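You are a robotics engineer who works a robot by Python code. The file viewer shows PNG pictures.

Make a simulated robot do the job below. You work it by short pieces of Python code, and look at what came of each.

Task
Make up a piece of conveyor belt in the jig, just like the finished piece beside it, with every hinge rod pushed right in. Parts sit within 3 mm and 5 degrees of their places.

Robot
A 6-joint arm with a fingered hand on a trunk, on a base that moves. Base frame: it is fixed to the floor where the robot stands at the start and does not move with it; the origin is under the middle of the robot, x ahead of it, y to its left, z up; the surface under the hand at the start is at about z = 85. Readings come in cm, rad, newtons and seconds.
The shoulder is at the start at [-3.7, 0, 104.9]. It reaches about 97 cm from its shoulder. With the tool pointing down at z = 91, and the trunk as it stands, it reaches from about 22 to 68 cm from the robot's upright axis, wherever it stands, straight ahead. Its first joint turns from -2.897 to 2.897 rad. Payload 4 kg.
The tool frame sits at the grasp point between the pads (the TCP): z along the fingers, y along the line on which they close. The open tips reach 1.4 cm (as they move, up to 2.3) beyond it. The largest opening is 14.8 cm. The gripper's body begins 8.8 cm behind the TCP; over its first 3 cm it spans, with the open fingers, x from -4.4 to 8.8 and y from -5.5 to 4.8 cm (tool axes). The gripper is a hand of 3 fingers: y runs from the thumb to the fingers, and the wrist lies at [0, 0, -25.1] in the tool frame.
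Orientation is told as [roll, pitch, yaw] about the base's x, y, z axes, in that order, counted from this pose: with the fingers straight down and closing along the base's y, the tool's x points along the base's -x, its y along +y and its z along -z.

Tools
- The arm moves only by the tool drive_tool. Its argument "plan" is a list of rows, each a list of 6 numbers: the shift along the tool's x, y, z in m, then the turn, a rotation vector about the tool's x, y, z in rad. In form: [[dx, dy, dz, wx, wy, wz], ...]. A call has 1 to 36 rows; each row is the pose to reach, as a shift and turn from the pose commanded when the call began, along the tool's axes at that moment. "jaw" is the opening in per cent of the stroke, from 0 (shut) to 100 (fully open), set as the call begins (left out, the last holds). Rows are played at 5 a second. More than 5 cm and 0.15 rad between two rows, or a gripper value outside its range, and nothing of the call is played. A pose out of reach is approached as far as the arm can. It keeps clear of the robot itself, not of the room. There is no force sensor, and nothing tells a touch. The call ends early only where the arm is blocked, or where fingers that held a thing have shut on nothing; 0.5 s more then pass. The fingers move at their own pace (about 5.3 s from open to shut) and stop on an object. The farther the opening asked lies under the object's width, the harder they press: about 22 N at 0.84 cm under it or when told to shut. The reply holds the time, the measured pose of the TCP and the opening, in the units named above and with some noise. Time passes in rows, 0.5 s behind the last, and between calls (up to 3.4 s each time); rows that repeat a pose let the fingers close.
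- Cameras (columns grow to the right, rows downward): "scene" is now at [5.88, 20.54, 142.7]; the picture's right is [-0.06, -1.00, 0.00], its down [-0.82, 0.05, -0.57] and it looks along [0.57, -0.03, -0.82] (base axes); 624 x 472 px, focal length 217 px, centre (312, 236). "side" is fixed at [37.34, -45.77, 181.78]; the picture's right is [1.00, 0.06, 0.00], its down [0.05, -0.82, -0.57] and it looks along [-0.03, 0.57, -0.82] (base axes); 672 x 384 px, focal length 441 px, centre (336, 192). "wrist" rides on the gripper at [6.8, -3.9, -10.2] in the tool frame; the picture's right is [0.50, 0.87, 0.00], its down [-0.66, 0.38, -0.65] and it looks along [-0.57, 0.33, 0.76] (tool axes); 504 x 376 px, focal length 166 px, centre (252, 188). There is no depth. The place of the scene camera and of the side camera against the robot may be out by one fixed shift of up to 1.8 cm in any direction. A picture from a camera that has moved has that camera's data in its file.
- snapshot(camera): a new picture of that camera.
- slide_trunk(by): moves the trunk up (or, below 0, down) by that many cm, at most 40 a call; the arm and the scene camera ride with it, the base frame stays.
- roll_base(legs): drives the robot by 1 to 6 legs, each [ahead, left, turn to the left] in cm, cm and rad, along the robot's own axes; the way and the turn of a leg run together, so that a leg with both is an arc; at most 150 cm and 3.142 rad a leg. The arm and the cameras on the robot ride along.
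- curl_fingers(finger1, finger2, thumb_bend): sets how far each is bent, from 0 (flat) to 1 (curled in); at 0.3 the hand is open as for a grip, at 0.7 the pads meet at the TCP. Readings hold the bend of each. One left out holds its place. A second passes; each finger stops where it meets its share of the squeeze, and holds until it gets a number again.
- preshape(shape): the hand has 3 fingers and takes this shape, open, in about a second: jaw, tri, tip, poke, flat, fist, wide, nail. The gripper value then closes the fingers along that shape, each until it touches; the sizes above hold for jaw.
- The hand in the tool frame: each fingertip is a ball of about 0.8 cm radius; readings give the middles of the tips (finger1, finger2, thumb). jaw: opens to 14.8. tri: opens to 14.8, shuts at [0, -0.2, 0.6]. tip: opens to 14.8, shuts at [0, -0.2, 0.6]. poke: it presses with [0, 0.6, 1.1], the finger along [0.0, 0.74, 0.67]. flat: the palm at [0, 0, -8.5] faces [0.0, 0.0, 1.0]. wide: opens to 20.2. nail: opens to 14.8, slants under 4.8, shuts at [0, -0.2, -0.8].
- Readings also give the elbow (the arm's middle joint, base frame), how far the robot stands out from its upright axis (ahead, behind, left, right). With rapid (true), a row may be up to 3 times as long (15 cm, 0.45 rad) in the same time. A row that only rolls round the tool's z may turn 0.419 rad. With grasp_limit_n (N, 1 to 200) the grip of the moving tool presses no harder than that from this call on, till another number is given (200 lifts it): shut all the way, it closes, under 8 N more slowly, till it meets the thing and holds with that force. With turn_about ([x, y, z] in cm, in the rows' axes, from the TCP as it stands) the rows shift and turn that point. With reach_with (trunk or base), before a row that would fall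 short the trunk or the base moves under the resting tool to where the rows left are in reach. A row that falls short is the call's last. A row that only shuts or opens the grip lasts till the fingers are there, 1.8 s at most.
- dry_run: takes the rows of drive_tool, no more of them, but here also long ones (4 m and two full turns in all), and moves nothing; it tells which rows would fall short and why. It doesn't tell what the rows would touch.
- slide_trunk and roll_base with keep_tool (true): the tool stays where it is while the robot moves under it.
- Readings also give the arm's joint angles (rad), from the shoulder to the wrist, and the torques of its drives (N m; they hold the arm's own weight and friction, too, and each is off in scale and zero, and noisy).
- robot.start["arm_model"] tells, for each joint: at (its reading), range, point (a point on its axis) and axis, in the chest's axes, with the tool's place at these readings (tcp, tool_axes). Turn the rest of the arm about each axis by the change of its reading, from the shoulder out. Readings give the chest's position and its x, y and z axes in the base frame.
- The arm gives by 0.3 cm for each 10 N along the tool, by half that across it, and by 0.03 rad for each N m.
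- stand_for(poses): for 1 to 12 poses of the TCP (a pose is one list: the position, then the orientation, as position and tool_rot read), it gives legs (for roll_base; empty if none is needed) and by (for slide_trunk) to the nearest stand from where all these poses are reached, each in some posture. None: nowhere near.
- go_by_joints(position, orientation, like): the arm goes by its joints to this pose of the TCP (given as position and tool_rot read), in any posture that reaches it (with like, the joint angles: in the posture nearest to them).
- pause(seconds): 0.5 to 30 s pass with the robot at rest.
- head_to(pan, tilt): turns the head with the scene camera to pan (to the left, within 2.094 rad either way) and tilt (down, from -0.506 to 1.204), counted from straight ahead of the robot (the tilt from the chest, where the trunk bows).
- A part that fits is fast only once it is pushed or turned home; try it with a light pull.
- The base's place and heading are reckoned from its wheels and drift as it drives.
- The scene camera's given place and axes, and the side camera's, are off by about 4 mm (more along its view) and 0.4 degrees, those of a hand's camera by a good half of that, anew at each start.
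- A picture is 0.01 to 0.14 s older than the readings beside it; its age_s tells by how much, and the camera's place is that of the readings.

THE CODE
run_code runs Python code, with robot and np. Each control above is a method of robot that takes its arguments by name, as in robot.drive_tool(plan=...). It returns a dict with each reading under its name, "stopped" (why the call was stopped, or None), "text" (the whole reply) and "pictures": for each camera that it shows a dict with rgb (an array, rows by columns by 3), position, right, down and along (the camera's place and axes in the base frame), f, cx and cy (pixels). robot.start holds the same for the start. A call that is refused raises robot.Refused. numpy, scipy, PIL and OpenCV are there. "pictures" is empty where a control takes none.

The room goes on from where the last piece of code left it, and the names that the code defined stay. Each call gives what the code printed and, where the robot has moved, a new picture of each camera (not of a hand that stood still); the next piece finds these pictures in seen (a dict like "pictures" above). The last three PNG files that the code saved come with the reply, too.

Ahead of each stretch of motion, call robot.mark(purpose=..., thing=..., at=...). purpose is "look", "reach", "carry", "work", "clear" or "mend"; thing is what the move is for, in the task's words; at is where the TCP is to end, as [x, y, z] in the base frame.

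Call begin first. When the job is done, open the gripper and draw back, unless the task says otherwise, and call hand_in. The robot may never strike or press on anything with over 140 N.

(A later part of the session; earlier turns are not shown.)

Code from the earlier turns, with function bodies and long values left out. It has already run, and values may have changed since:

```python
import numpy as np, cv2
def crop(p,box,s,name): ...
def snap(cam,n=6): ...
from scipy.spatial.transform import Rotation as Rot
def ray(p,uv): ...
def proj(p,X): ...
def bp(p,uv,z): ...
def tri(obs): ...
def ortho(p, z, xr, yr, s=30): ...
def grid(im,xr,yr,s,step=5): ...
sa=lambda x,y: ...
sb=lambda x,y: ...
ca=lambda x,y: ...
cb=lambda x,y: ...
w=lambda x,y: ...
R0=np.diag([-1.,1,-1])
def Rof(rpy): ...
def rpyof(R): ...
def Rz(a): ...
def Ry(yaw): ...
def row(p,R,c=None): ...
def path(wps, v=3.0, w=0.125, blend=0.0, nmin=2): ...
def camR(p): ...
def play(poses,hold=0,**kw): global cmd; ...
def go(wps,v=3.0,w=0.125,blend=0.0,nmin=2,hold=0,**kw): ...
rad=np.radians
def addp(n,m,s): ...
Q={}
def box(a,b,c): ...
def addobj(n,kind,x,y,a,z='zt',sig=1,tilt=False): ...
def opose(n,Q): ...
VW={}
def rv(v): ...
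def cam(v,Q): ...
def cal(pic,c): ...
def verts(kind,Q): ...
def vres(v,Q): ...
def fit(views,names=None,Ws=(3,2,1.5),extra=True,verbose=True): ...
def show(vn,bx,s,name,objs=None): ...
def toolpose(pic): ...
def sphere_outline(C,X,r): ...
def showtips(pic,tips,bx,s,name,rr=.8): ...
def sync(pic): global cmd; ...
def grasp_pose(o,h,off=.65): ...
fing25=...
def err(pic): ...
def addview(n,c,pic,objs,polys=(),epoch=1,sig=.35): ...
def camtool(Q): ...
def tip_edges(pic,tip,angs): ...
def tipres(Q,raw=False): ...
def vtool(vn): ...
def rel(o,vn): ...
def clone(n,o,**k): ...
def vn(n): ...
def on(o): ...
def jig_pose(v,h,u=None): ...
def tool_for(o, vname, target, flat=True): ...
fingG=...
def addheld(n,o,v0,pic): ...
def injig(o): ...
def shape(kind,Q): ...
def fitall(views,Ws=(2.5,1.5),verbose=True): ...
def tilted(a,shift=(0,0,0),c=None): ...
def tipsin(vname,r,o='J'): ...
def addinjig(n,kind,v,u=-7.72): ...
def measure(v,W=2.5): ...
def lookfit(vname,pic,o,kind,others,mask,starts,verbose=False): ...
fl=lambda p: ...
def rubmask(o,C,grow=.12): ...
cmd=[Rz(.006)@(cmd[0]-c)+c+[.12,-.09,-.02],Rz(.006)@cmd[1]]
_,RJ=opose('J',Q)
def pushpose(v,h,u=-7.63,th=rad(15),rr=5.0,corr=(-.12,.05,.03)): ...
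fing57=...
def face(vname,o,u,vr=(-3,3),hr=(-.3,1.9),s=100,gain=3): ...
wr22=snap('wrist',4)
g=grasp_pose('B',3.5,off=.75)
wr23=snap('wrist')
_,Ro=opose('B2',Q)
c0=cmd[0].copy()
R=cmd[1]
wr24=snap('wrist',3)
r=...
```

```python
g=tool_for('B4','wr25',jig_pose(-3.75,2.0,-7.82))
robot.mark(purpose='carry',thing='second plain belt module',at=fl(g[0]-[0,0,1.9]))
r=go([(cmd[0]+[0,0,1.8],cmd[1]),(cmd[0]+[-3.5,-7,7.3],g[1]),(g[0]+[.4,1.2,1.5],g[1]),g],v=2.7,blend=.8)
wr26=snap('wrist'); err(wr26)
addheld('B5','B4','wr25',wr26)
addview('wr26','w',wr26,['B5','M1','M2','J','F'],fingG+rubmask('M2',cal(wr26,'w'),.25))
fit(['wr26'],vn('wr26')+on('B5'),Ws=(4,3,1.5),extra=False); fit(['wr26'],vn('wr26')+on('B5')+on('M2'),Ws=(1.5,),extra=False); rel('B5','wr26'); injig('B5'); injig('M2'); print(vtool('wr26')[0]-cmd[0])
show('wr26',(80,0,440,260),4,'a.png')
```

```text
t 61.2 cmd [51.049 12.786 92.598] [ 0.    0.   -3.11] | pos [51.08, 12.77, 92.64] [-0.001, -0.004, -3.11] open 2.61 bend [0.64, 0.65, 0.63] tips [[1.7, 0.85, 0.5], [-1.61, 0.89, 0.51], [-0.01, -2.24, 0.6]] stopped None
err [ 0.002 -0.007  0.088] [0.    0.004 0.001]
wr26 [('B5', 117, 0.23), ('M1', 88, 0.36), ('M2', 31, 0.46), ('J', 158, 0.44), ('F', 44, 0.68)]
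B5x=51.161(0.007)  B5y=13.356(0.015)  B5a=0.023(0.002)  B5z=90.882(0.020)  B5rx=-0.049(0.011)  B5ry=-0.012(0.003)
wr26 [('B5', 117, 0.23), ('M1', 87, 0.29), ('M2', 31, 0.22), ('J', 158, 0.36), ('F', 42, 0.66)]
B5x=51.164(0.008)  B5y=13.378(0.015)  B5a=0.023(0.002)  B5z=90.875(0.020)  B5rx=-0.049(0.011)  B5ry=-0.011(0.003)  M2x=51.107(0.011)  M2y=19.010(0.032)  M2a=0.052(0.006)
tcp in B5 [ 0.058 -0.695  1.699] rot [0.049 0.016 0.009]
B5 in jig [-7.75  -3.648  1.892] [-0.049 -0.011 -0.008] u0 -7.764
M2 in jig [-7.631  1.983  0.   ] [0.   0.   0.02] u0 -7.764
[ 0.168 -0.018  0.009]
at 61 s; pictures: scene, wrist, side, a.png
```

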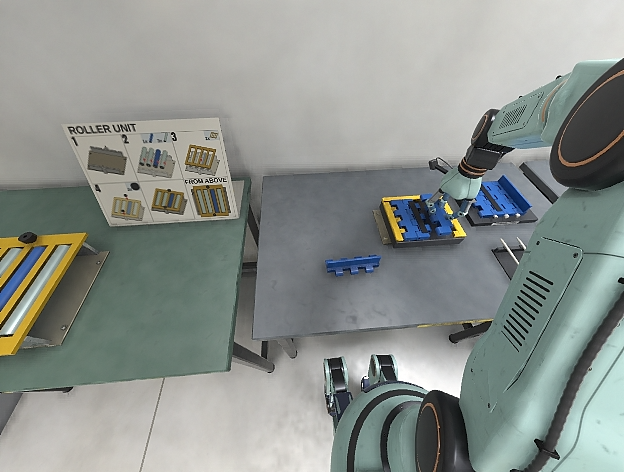

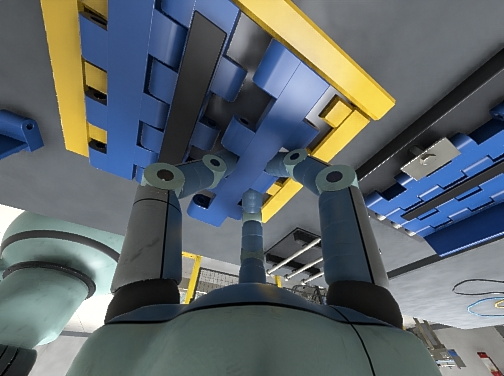

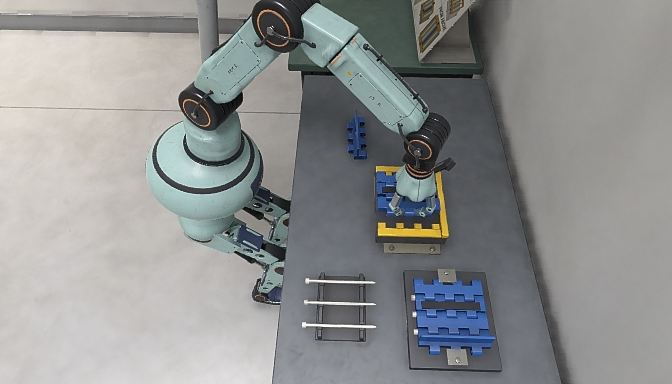

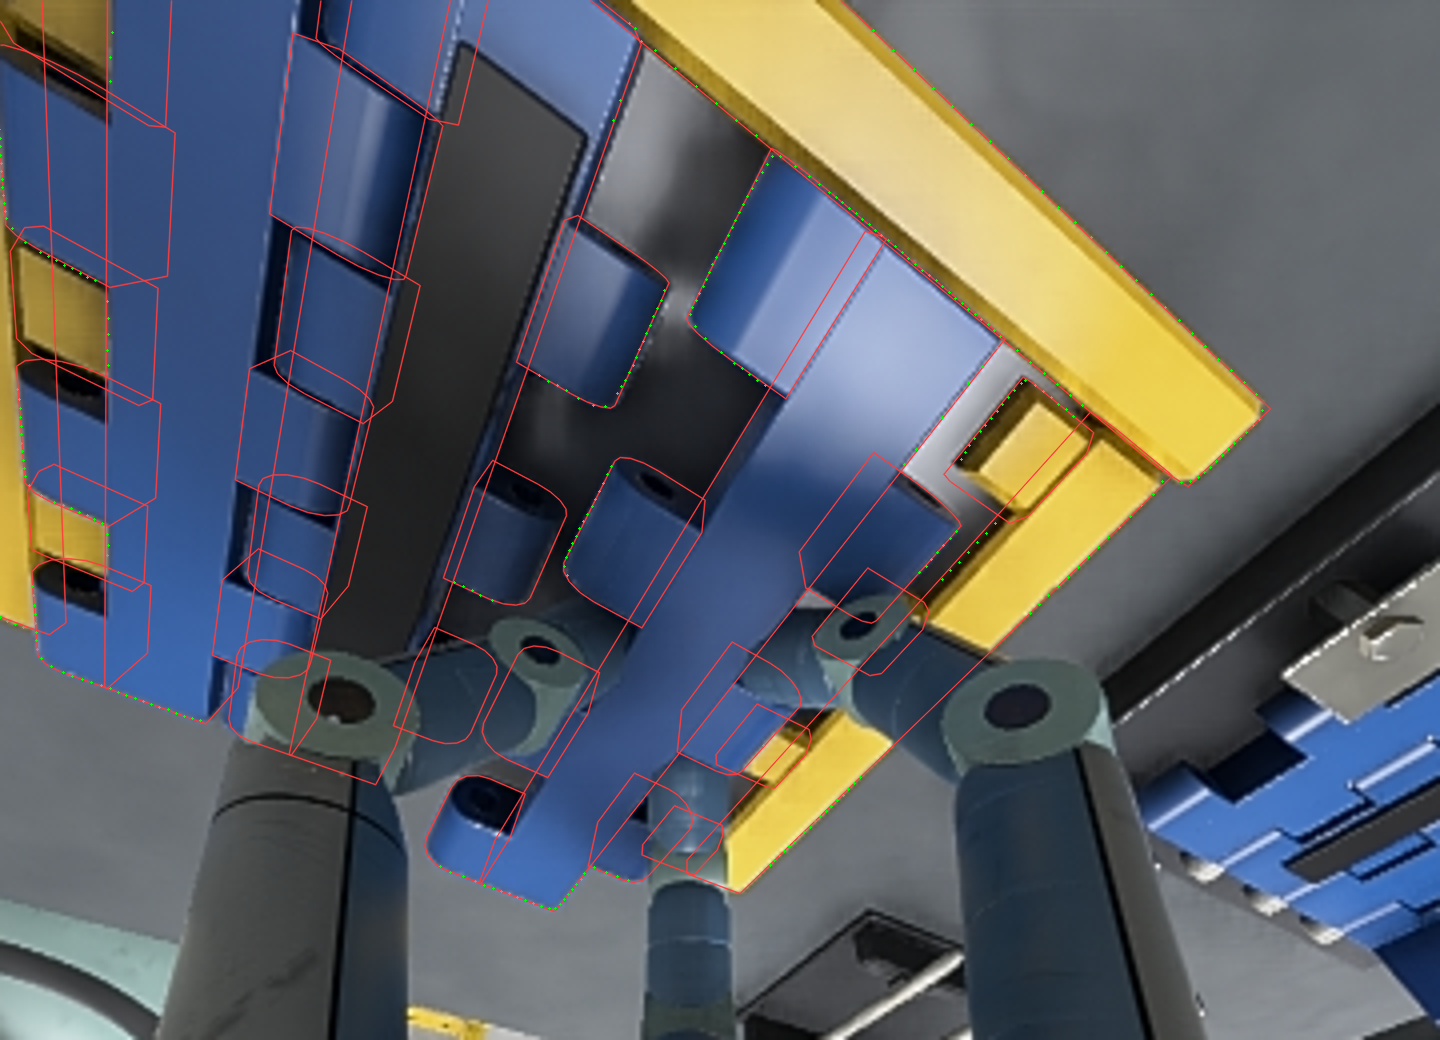

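```python
addinjig('M2','p',2.02,-7.62)
g=tool_for('B5','wr26',jig_pose(-3.82,0.06,-7.61)); print(g[0]-cmd[0])
r=go([(g[0]+RJ@[-.1,0,.5],g[1]),g],v=.8)
wr27=snap('wrist',4); err(wr27)
addheld('B6','B5','wr26',wr27)
addview('wr27','w',wr27,['B6','M1','M2','J'],fingG+rubmask('M2',cal(wr27,'w'),.25))
fit(['wr27'],vn('wr27')+on('B6'),Ws=(4,3,1.5),extra=False); injig('B6')
uj=RJ.T@(opose('B6',Q)[0]-opose('J',Q)[0])
if abs(uj[0]+7.62)<.08 and uj[2]<.17:
    robot.mark(purpose='clear',thing='second plain belt module',at=fl(cmd[0]+[0,0,1.8]))
    r=play([(cmd[0]+d,cmd[1]) for d in ([0,0,0],[0,0,.1],[0,0,.7],[0,0,1.8])],jaw=26)
    pp=lambda v,h:(pushpose(v,h,u=-7.78)[0],Rz(-.009)@pushpose(v,h)[1])
    robot.mark(purpose='reach',thing='second plain belt module',at=fl(pp(-7.7,1.2)[0]))
    r=go([pp(-7.7,3.1),pp(-7.7,1.25)],v=.8,w=.07,blend=.8,jaw=57)
    wr28=snap('wrist'); err(wr28)
    clone('B7','B6',z='Jz')
    addview('wr28','w',wr28,['B7','M1','M2','J','F'],fing57+rubmask('M2',cal(wr28,'w'),.2))
    fit(['wr28'],vn('wr28')+on('B7')+on('M1')+on('M2'),Ws=(4,3,1.5),extra=False); injig('B7'); injig('M2'); injig('M1'); tipsin('wr28',r,'B7'); rel('J','wr28')
    show('wr28',(80,0,440,260),4,'a.png')
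```

```text
[ 0.15  -0.167 -1.832]
t 62.5 cmd [51.199 12.619 90.766] [ 0.     0.    -3.102] | pos [51.21, 12.55, 90.72] [-0.001, -0.001, -3.103] open 2.61 bend [0.64, 0.65, 0.63] tips [[1.7, 0.85, 0.5], [-1.61, 0.89, 0.51], [-0.01, -2.24, 0.6]] stopped None
err [-0.023 -0.103  0.08 ] [-0.002  0.001 -0.   ]
wr27 [('B6', 116, 0.26), ('M1', 98, 0.22), ('M2', 34, 0.36), ('J', 165, 0.37)]
B6x=51.301(0.007)  B6y=13.128(0.014)  B6a=0.035(0.002)  B6z=89.027(0.019)  B6rx=-0.038(0.011)  B6ry=0.004(0.003)
B6 in jig [-7.621 -3.902  0.044] [-0.038  0.004  0.003] u0 -7.764
t 64.4 cmd [51.199 12.619 92.566] [ 0.     0.    -3.102] | pos [51.25, 12.59, 92.64] [-0.001, 0.001, -3.103] open 3.79 bend [0.59, 0.59, 0.6] tips [[2.44, 1.47, 0.53], [-2.39, 1.42, 0.57], [0.0, -2.73, 0.55]] stopped None
t 66.4 cmd [51.072 11.641 91.47 ] [-0.262 -0.    -3.12 ] | pos [50.95, 11.64, 91.44] [-0.26, 0.002, -3.116] open 8.4 bend [0.47, 0.47, 0.47] tips [[4.29, 2.51, 0.56], [-4.35, 2.51, 0.66], [-0.02, -5.03, 0.63]] stopped None
err [-0.005  0.197  0.079] [-0.002 -0.003  0.004]
wr28 [('B7', 175, 0.26), ('M1', 60, 0.2), ('M2', 48, 0.56), ('J', 180, 0.48), ('F', 66, 0.55)]
B7x=51.224(0.009)  B7y=13.262(0.012)  B7a=0.028(0.002)  M1x=51.008(0.016)  M1y=22.805(0.013)  M1a=0.035(0.002)  M2x=51.103(0.018)  M2y=19.079(0.012)  M2a=0.033(0.002)
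B7 in jig [-7.694 -3.766  0.   ] [ 0.     0.    -0.003] u0 -7.764
M2 in jig [-7.633  2.052  0.   ] [0.    0.    0.002] u0 -7.764
M1 in jig [-7.612  5.78   0.   ] [0.    0.    0.004] u0 -7.764
tips in B7 [[ 4.228 -3.839  1.277]
 [-4.412 -3.799  1.159]
 [-0.074  3.474  3.132]]
tcp in J [-7.76  -5.315  2.451] rot [ 0.259 -0.003 -0.005]
at 66 s; pictures: scene, wrist, side, a.png
```

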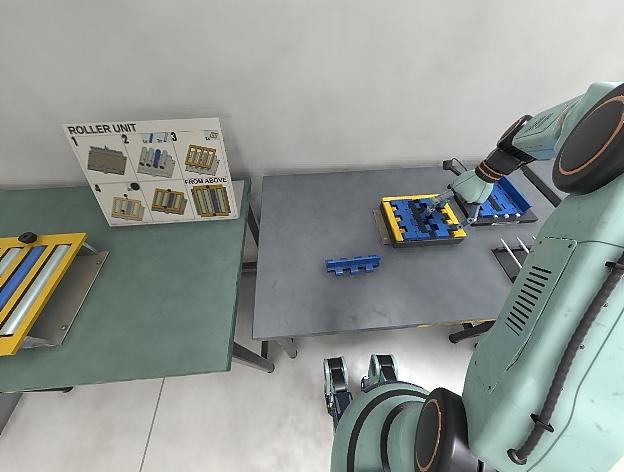

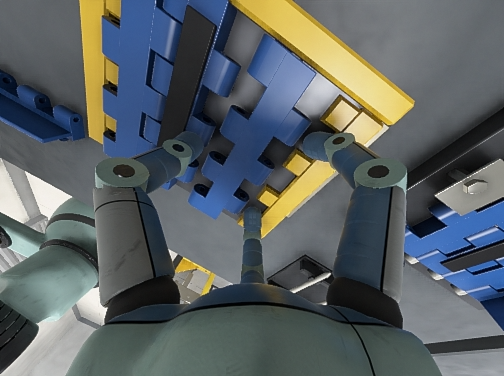

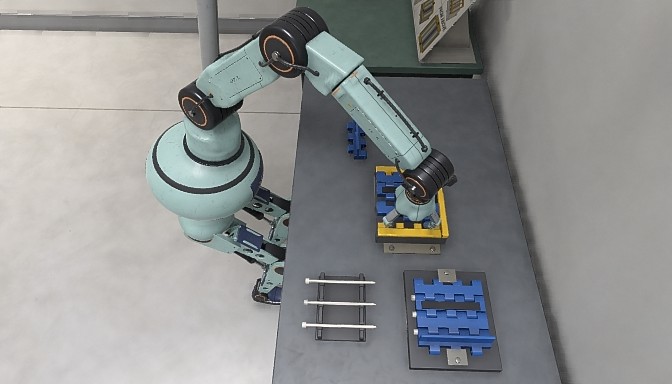

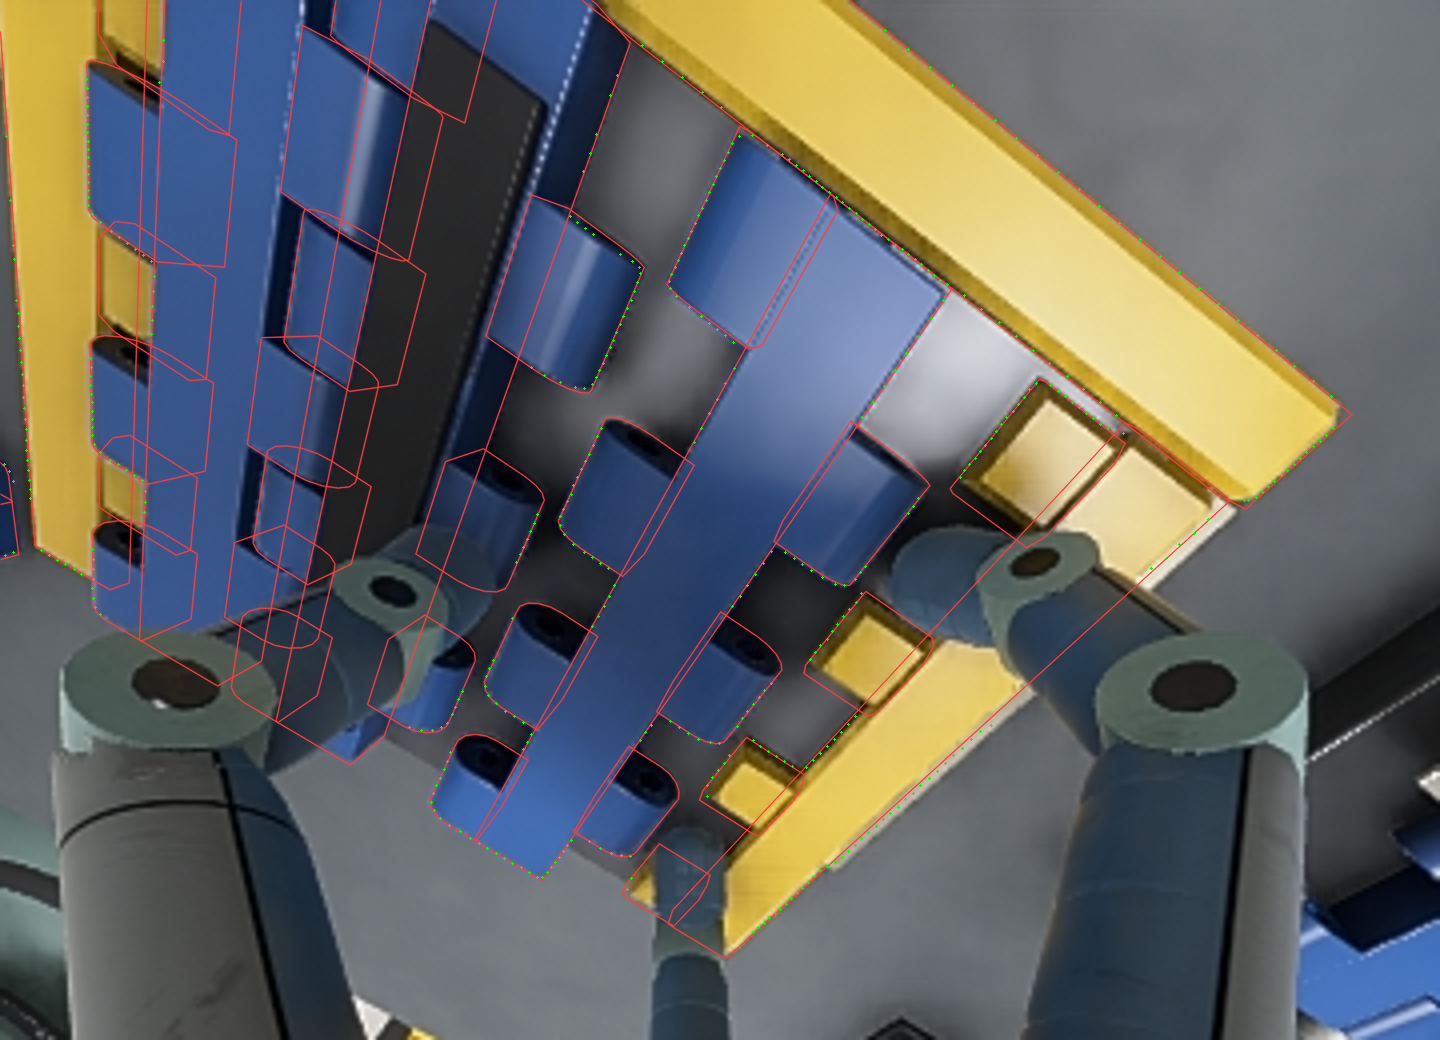

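```python
robot.mark(purpose='work',thing='second plain belt module',at=fl(cmd[0]+RJ@[.1,2.3,-.15]))
c0=cmd[0].copy(); R=cmd[1]
r=play([(c0+RJ@np.array(d),R) for d in ([0,.35,-.15],[.06,.6,-.15],[.1,.85,-.15],[.1,1.15,-.15])])
wr29=snap('wrist',4); err(wr29)
addinjig('B8','p',-3.0,-7.63)
addview('wr29','w',wr29,['B8','M1','M2','J','F'],fing57+rubmask('M2',cal(wr29,'w'),.25))
fit(['wr29'],vn('wr29')+on('B8')+on('M1')+on('M2'),Ws=(5,3,1.5),extra=False); injig('B8'); injig('M2'); injig('M1'); tipsin('wr29',r,'B8'); rel('J','wr29')
show('wr29',(80,0,440,260),4,'a.png')
```

```text
t 67.6 cmd [51.137 12.793 91.32 ] [-0.262 -0.    -3.12 ] | pos [51.2, 12.85, 91.3] [-0.258, 0.002, -3.116] open 8.46 bend [0.47, 0.47, 0.47] tips [[4.36, 2.48, 0.6], [-4.35, 2.51, 0.66], [-0.02, -5.03, 0.63]] stopped None
err [0.052 0.133 0.084] [-0.003 -0.002  0.002]
wr29 [('B8', 163, 0.17), ('M1', 56, 0.18), ('M2', 51, 0.26), ('J', 215, 0.43), ('F', 83, 0.54)]
B8x=51.266(0.008)  B8y=14.032(0.012)  B8a=0.025(0.002)  M1x=51.005(0.016)  M1y=22.800(0.011)  M1a=0.032(0.002)  M2x=51.127(0.008)  M2y=19.048(0.013)  M2a=0.033(0.002)
B8 in jig [-7.628 -2.997  0.   ] [ 0.     0.    -0.006] u0 -7.764
M2 in jig [-7.61   2.021  0.   ] [0.    0.    0.002] u0 -7.764
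M1 in jig [-7.615  5.774  0.   ] [0.    0.    0.001] u0 -7.764
tips in B8 [[ 4.39  -3.447  1.156]
 [-4.32  -3.456  1.079]
 [ 0.011  3.825  3.035]]
tcp in J [-7.606 -4.197  2.362] rot [ 0.258 -0.002 -0.006]
at 68 s; pictures: scene, wrist, side, a.png
```

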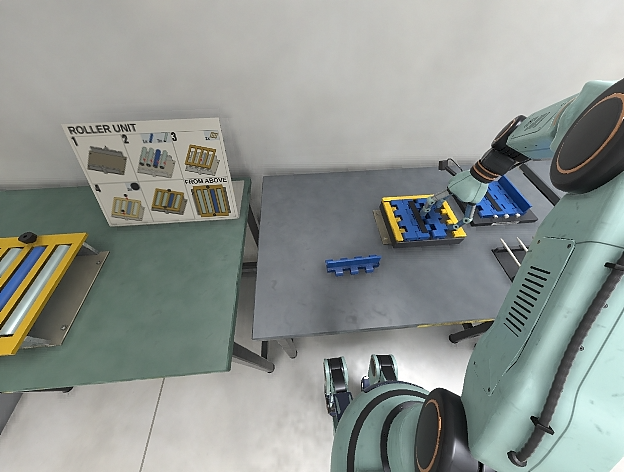

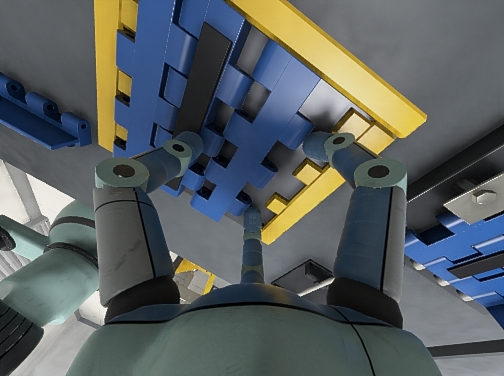

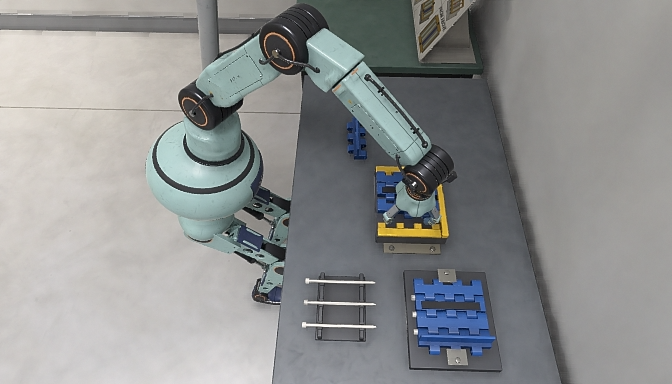

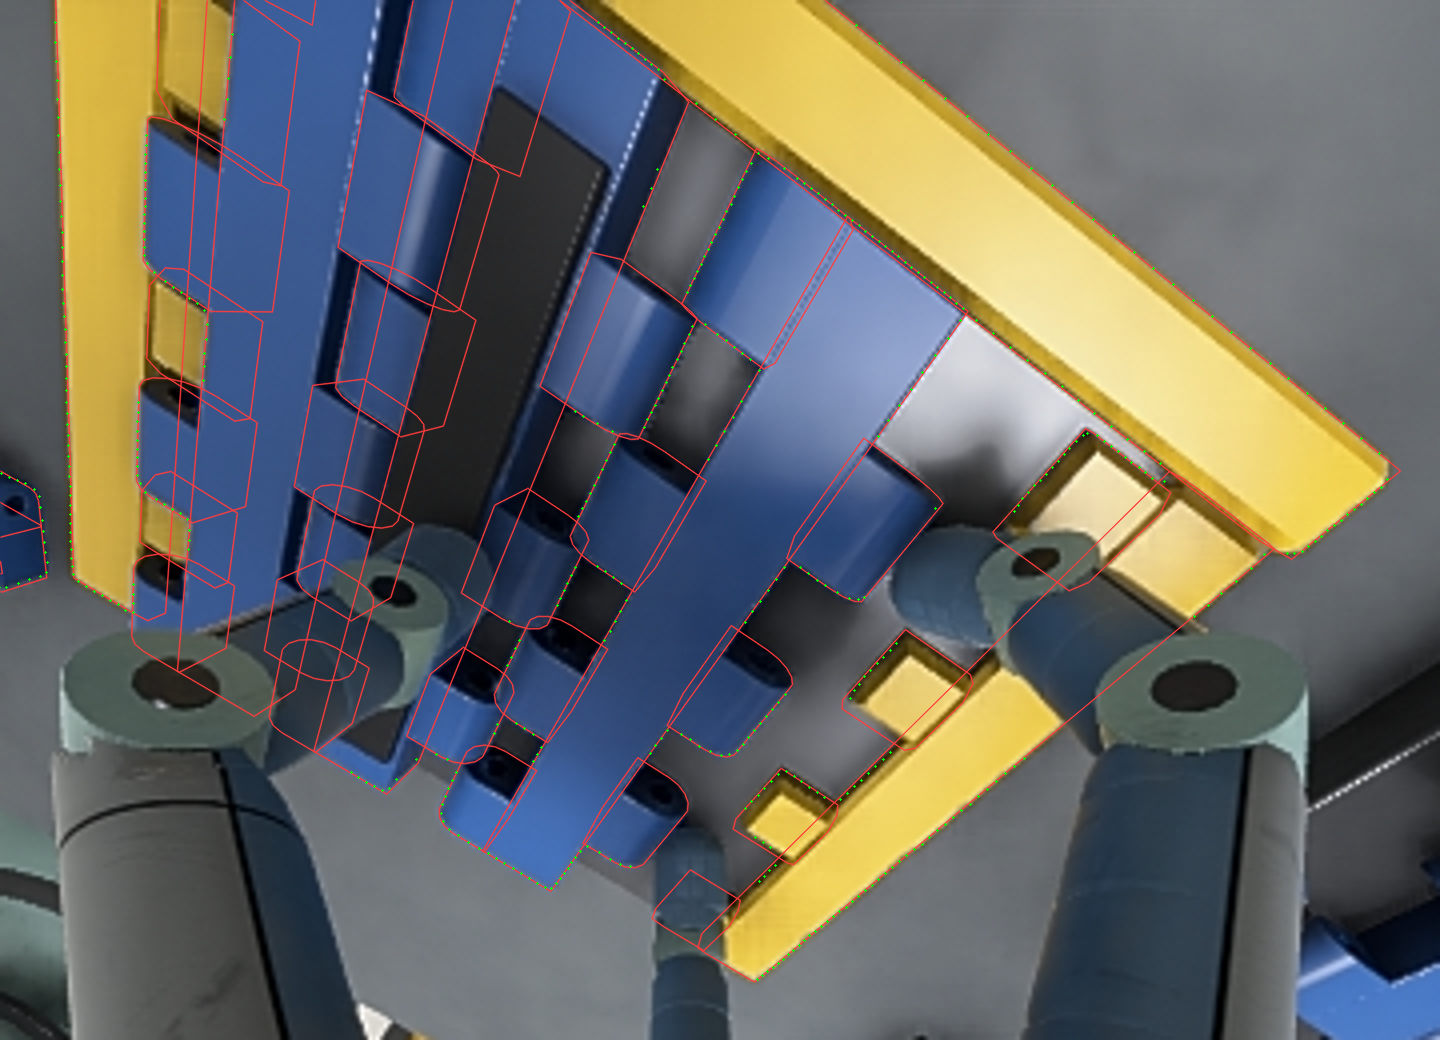

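```python
c0=cmd[0].copy(); R=Rz(.007)@cmd[1]
r=play([(c0+RJ@np.array(d),R) for d in ([0,.4,0],[0,.8,0],[0,1.03,0],[0,1.14,0])])
wr30=snap('wrist',4); err(wr30)
addinjig('M3','p',-1.83,-7.63)
addview('wr30','w',wr30,['M3','M2','M1','J','F'],fing57+rubmask('M2',cal(wr30,'w'),.25))
fit(['wr30'],vn('wr30')+on('M3'),Ws=(4,3,1.5),extra=False); injig('M3'); rel('J','wr30')
show('wr30',(80,0,440,260),4,'a.png')
```

```text
t 68.6 cmd [51.101 13.933 91.32 ] [-0.262 -0.    -3.113] | pos [51.05, 13.93, 91.41] [-0.258, 0.002, -3.116] open 8.46 bend [0.47, 0.47, 0.47] tips [[4.36, 2.48, 0.6], [-4.35, 2.51, 0.66], [-0.02, -5.03, 0.63]] stopped None
err [ 0.162 -0.004 -0.006] [-0.004 -0.002 -0.003]
wr30 [('M3', 125, 0.18), ('M2', 46, 0.27), ('M1', 57, 0.3), ('J', 214, 0.49), ('F', 90, 0.46)]
M3x=51.231(0.006)  M3y=15.020(0.010)  M3a=0.026(0.002)
M3 in jig [-7.632 -2.009  0.   ] [ 0.     0.    -0.005] u0 -7.764
tcp in J [-7.594 -3.21   2.291] rot [ 0.258 -0.002 -0.006]
at 69 s; pictures: scene, wrist, side, a.png
```

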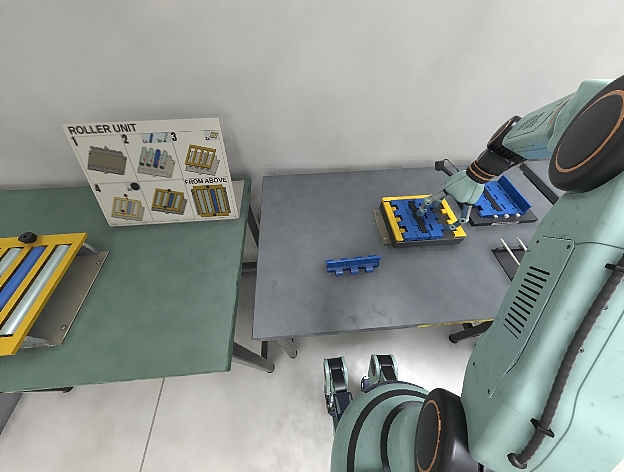

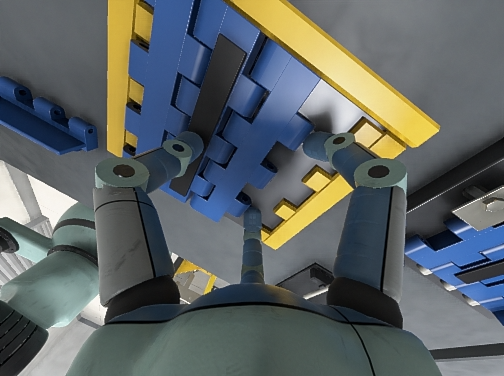

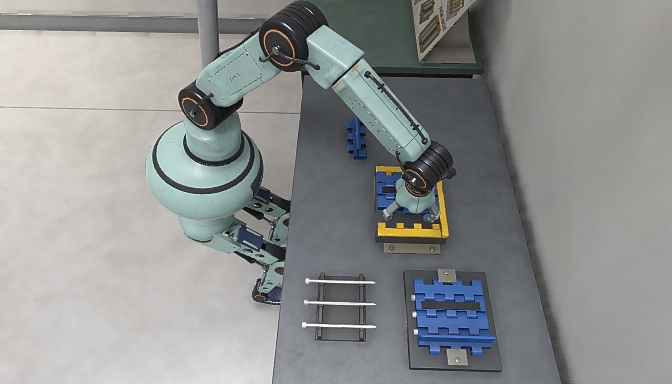

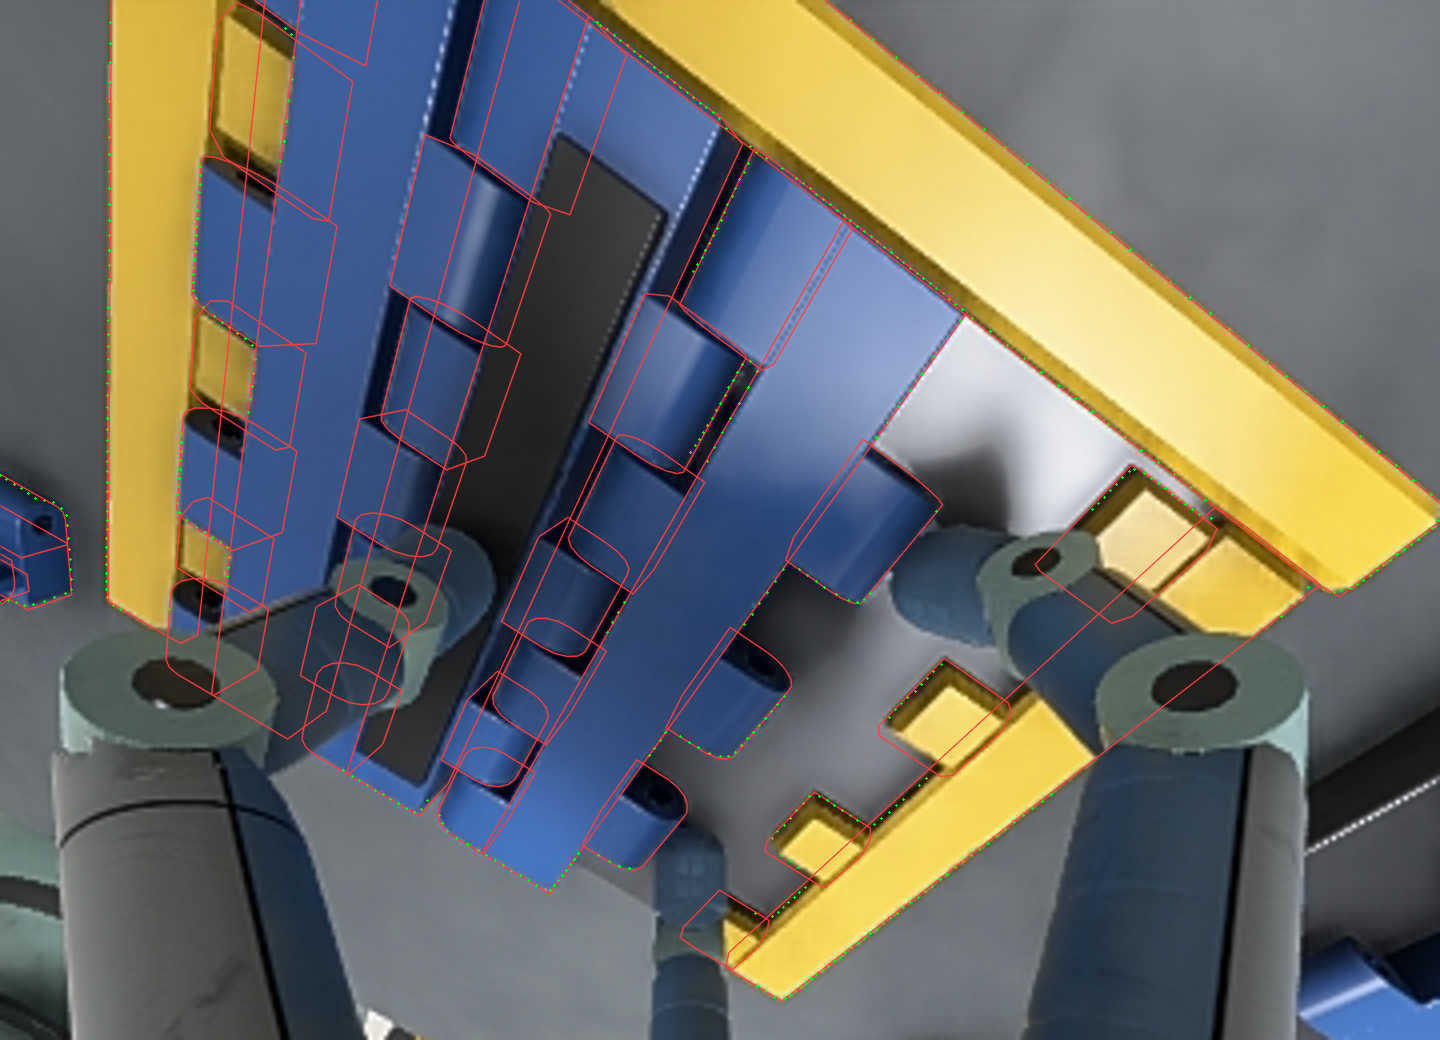

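```python
r=play([(cmd[0]+RJ@np.array([0,.19,0]),Rz(.002)@cmd[1])])
wr31=snap('wrist',4); err(wr31)
addinjig('M3','p',-1.83,-7.63)
addview('wr31','w',wr31,['M3','M2','M1','J','F'],fing57+rubmask('M2',cal(wr31,'w'),.25))
fit(['wr31'],vn('wr31')+on('M3'),Ws=(4,3,1.5),extra=False); injig('M3'); rel('J','wr31')
```

```text
t 69.1 cmd [51.095 14.122 91.32 ] [-0.262 -0.    -3.111] | pos [51.15, 14.07, 91.21] [-0.257, 0.001, -3.108] open 8.46 bend [0.47, 0.47, 0.47] tips [[4.36, 2.48, 0.6], [-4.35, 2.51, 0.66], [-0.02, -5.03, 0.63]] stopped None
err [-0.068 -0.104 -0.078] [-0.004 -0.004  0.004]
wr31 [('M3', 96, 0.16), ('M2', 35, 0.18), ('M1', 56, 0.27), ('J', 214, 0.49), ('F', 89, 0.51)]
M3x=51.233(0.005)  M3y=15.223(0.011)  M3a=0.034(0.002)
M3 in jig [-7.624 -1.806  0.   ] [0.    0.    0.003] u0 -7.764
tcp in J [-7.581 -3.002  2.294] rot [ 0.258 -0.002  0.002]
at 69 s; pictures: scene, wrist, side
```

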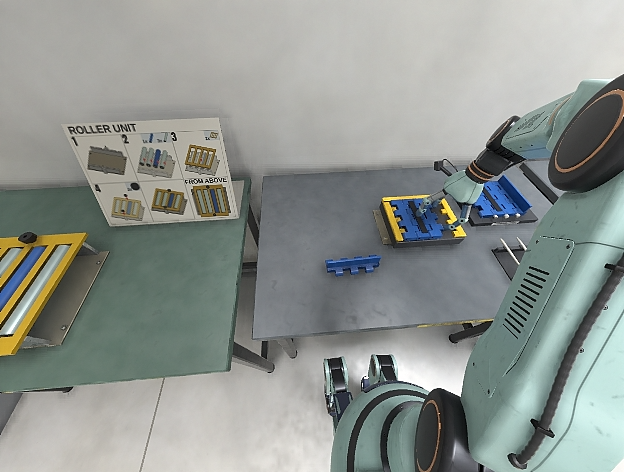

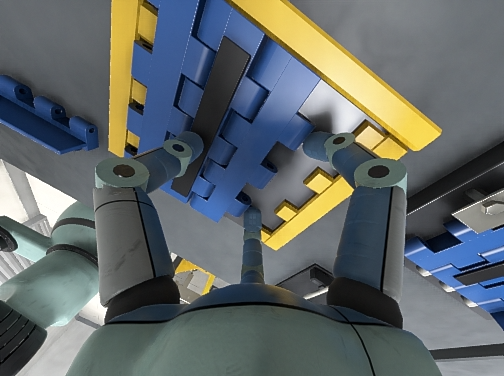

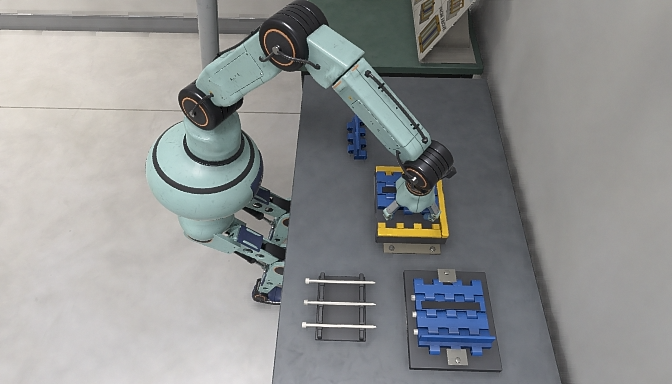

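```python
robot.mark(purpose='clear',thing='second plain belt module',at=fl(cmd[0]+[0,-.4,2.2]))
r=play([(cmd[0]+d,cmd[1]) for d in ([0,-.35,.3],[0,-.45,1.2],[0,-.4,2.2])])
tF,RF=opose('F',Q); g=(tF+RF@[0,.45,6.6],RF@R0)
robot.mark(purpose='reach',thing='flighted belt module',at=fl(tF+RF@[0,.4,3.7]))
r=go([(cmd[0]+[-3.5,7,1.2],Ry(rad(-158))),(g[0]+[.6,-1.2,2.0],g[1]),g],v=3.0,blend=.7,jaw=20)
wr32=snap('wrist'); err(wr32); sd32=snap('side'); sc32=snap('scene')
clone('F2','F')
addview('wr32','w',wr32,['F2','J','M1','M2','M3'],fing25+fingG); VW['wr32']['skip']=('M1','M2','M3')
fit(['wr32'],vn('wr32')+on('F2'),Ws=(4,3,1.5),extra=False)
def rel0(o,vn_):
    t,R=vtool(vn_); to,Ro=opose(o,Q); print('tcp in',o,Ro.T@(t-to),'rot',Rot.from_matrix(Ro.T@R@R0.T).as_rotvec())
rel0('F2','wr32'); tipsin('wr32',r,'F2'); print(vtool('wr32')[0]-cmd[0])
show('wr32',(160,0,400,290),4,'a.png'); crop(sd32,(365,155,460,260),10,'b.png')
```

```text
t 70.1 cmd [51.095 13.722 93.52 ] [-0.262 -0.    -3.111] | pos [50.97, 13.66, 93.41] [-0.257, 0.001, -3.108] open 8.46 bend [0.47, 0.47, 0.47] tips [[4.36, 2.48, 0.6], [-4.35, 2.51, 0.66], [-0.02, -5.03, 0.63]] stopped None
t 73.9 cmd [38.132 40.581 91.619] [ 0.     0.    -1.497] | pos [38.04, 40.52, 91.45] [0.002, -0.005, -1.493] open 2.88 bend [0.62, 0.62, 0.62] tips [[1.94, 1.05, 0.63], [-1.93, 1.17, 0.64], [-0.02, -2.25, 0.68]] stopped None
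err [-0.006  0.013  0.066] [-0.005 -0.002  0.004]
wr32 [('F2', 136, 0.32), ('J', 53, 0.31)]
F2x=37.667(0.040)  F2y=40.569(0.039)  F2a=-1.499(0.002)
tcp in F2 [-0.025  0.444  6.581] rot [ 0.001 -0.004  0.005]
tips in F2 [[-1.968  1.484  5.944]
 [ 1.901  1.625  5.951]
 [ 0.01  -1.805  5.899]]
[-0.024  0.044 -0.019]
at 74 s; pictures: scene, wrist, side, a.png, b.png
```

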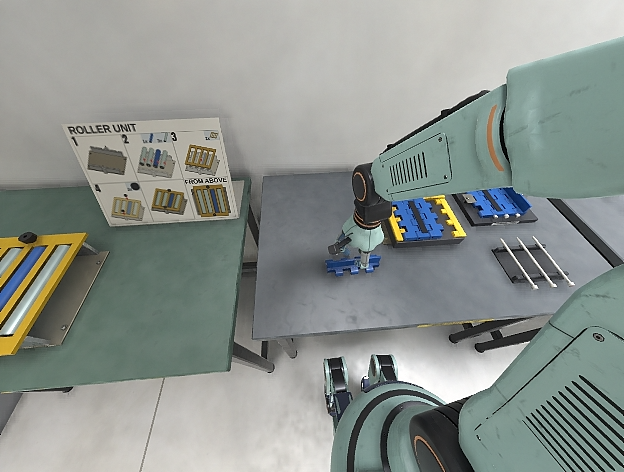

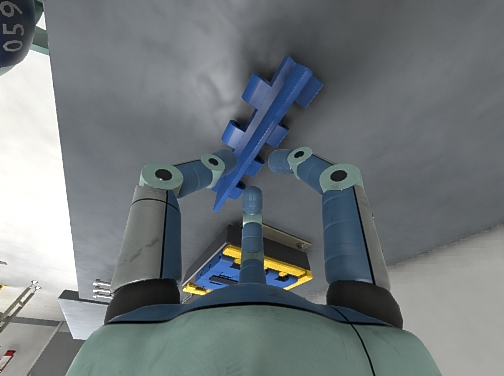

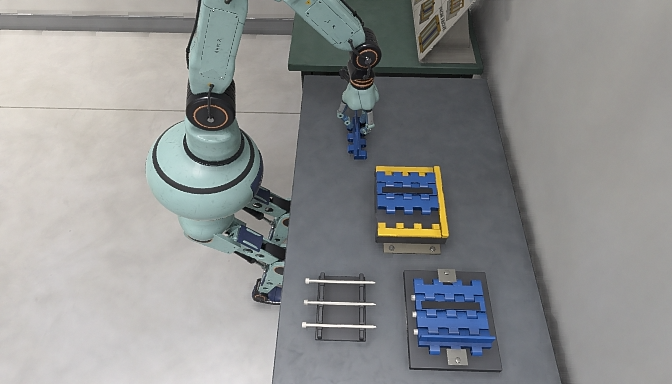

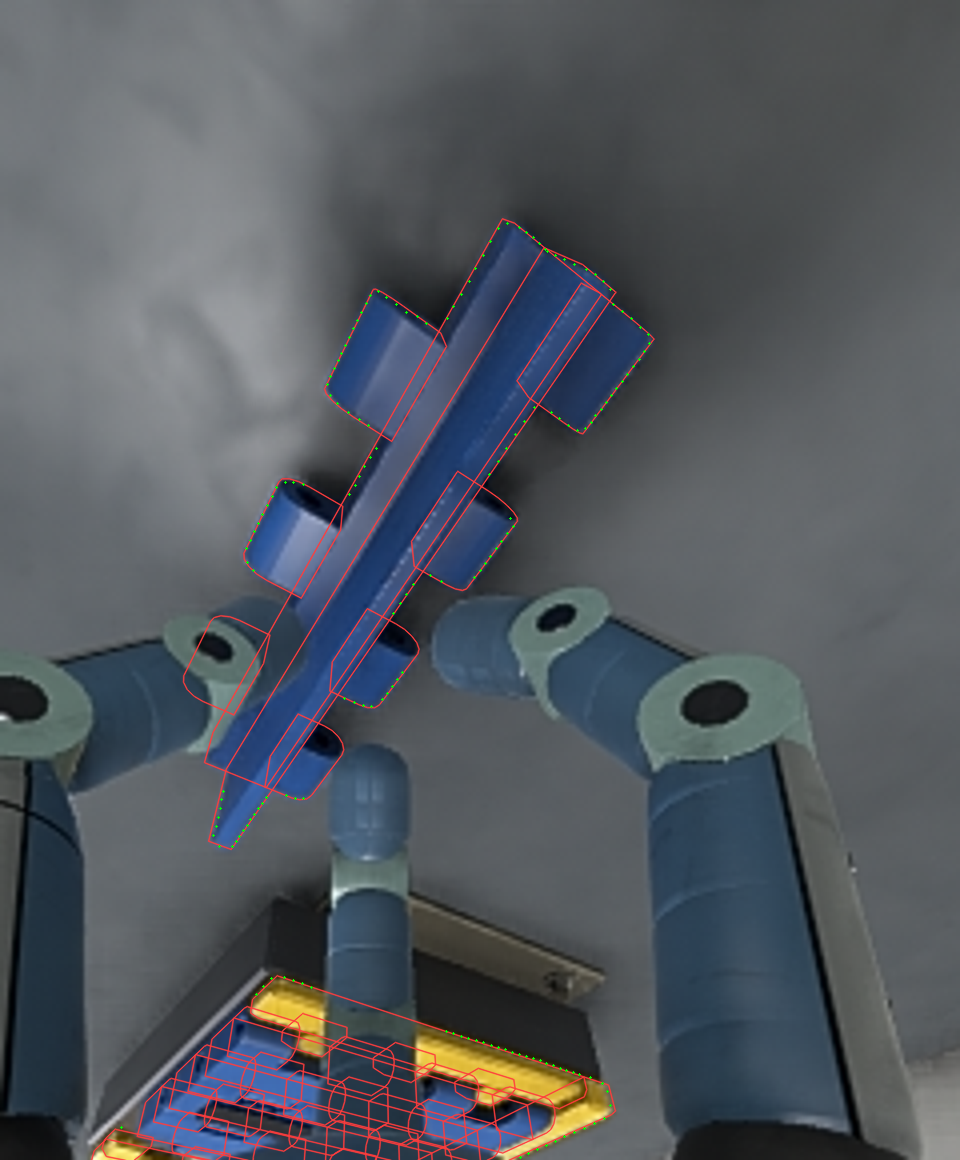

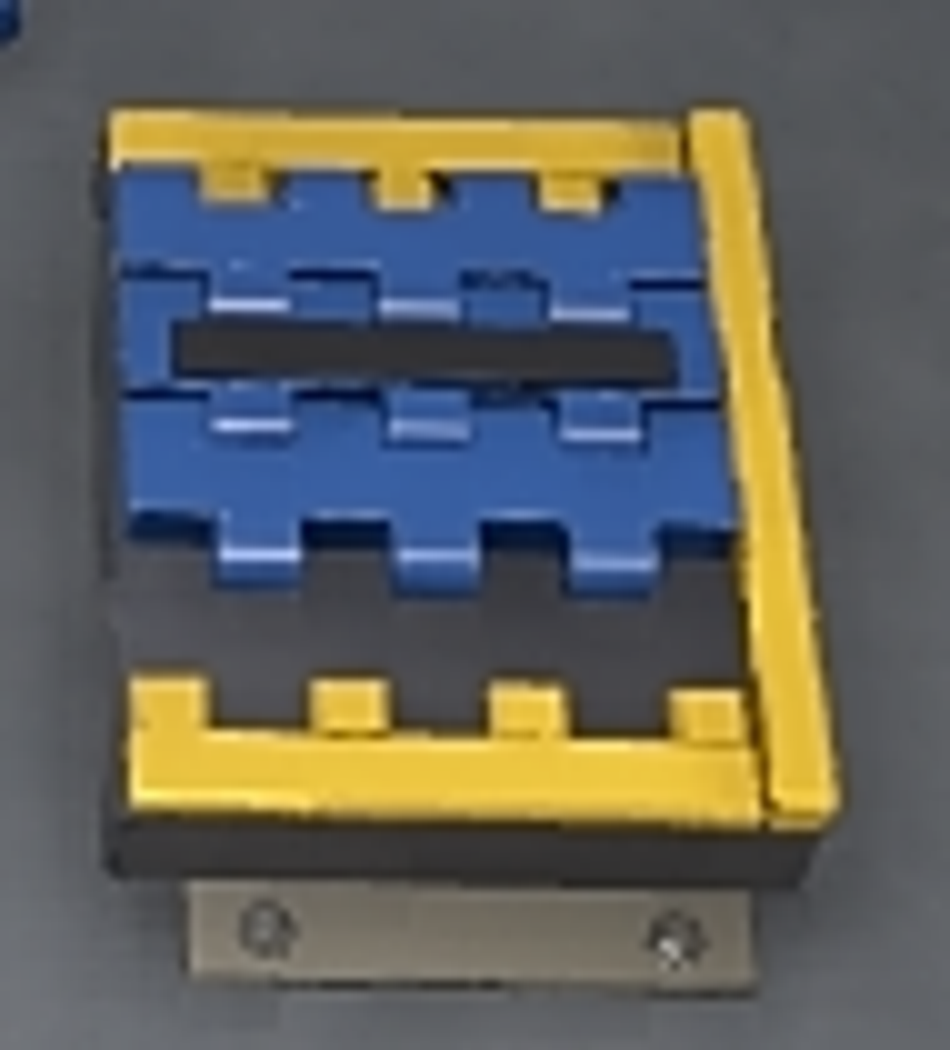

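```python
r=go([(cmd[0]+RF@[0,-.08,-2.88],cmd[1])],v=1.2)
wr33=snap('wrist',3); clone('F3','F2'); addview('wr33','w',wr33,['F3','J','M1','M2','M3'],fing25+fingG); VW['wr33']['skip']=('M1','M2','M3')
fit(['wr33'],vn('wr33')+on('F3'),Ws=(4,3,1.5),extra=False); rel0('F3','wr33')
fingC=[[(144,162),(200,158),(226,149),(252,156),(250,180),(224,198),(194,206),(188,300),(100,320)],[(238,176),(268,176),(270,290),(238,290)],[(252,162),(274,150),(304,149),(356,164),(402,320),(320,300),(308,203),(254,184)]]
if any(m[0]=='F3' and len(m[2])>80 for m in VW['wr33']['meas']):
    r=play([(cmd[0],cmd[1])],jaw=0,grasp_limit_n=16)
    wr34=snap('wrist'); err(wr34)
    clone('F4','F3',z=Q['zt'],tilt=True); addview('wr34','w',wr34,['F4','J','M1','M2','M3'],fingC); VW['wr34']['skip']=('M1','M2','M3')
    fit(['wr34'],vn('wr34')+on('F4'),Ws=(4,3,1.5),extra=False); rel0('F4','wr34'); tipsin('wr34',r,'F4')
    show('wr34',(130,0,400,290),4,'a.png')
```

```text
t 75.3 cmd [38.053 40.576 88.739] [ 0.     0.    -1.497] | pos [38.08, 40.59, 88.63] [0.002, -0.003, -1.495] open 2.88 bend [0.62, 0.62, 0.62] tips [[1.94, 1.05, 0.63], [-1.93, 1.17, 0.64], [-0.02, -2.25, 0.68]] stopped None
wr33 [('F3', 136, 0.41), ('J', 38, 0.31)]
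F3x=37.709(0.037)  F3y=40.508(0.043)  F3a=-1.497(0.002)
tcp in F3 [-0.024  0.375  3.63 ] rot [ 0.001 -0.002  0.004]
t 77.0 cmd [38.053 40.576 88.739] [ 0.     0.    -1.497] | pos [38.09, 40.58, 88.63] [0.002, -0.003, -1.495] open 0.75 bend [0.71, 0.71, 0.67] tips [[0.5, 0.46, 0.51], [-0.58, 0.47, 0.4], [0.01, -1.12, 0.5]] stopped None
err [ 0.003 -0.061 -0.149] [-0.002 -0.001  0.005]
wr34 [('F4', 132, 0.39), ('J', 35, 0.21)]
F4x=37.894(0.046)  F4y=40.433(0.053)  F4a=-1.492(0.002)  F4z=85.096(0.041)  F4rx=0.052(0.004)  F4ry=0.007(0.004)
tcp in F4 [-0.081  0.409  3.502] rot [-0.05 -0.01 -0.  ]
tips in F4 [[-0.576  0.842  2.965]
 [ 0.503  0.858  3.084]
 [-0.086 -0.735  3.059]]
at 77 s; pictures: scene, wrist, side, a.png
```

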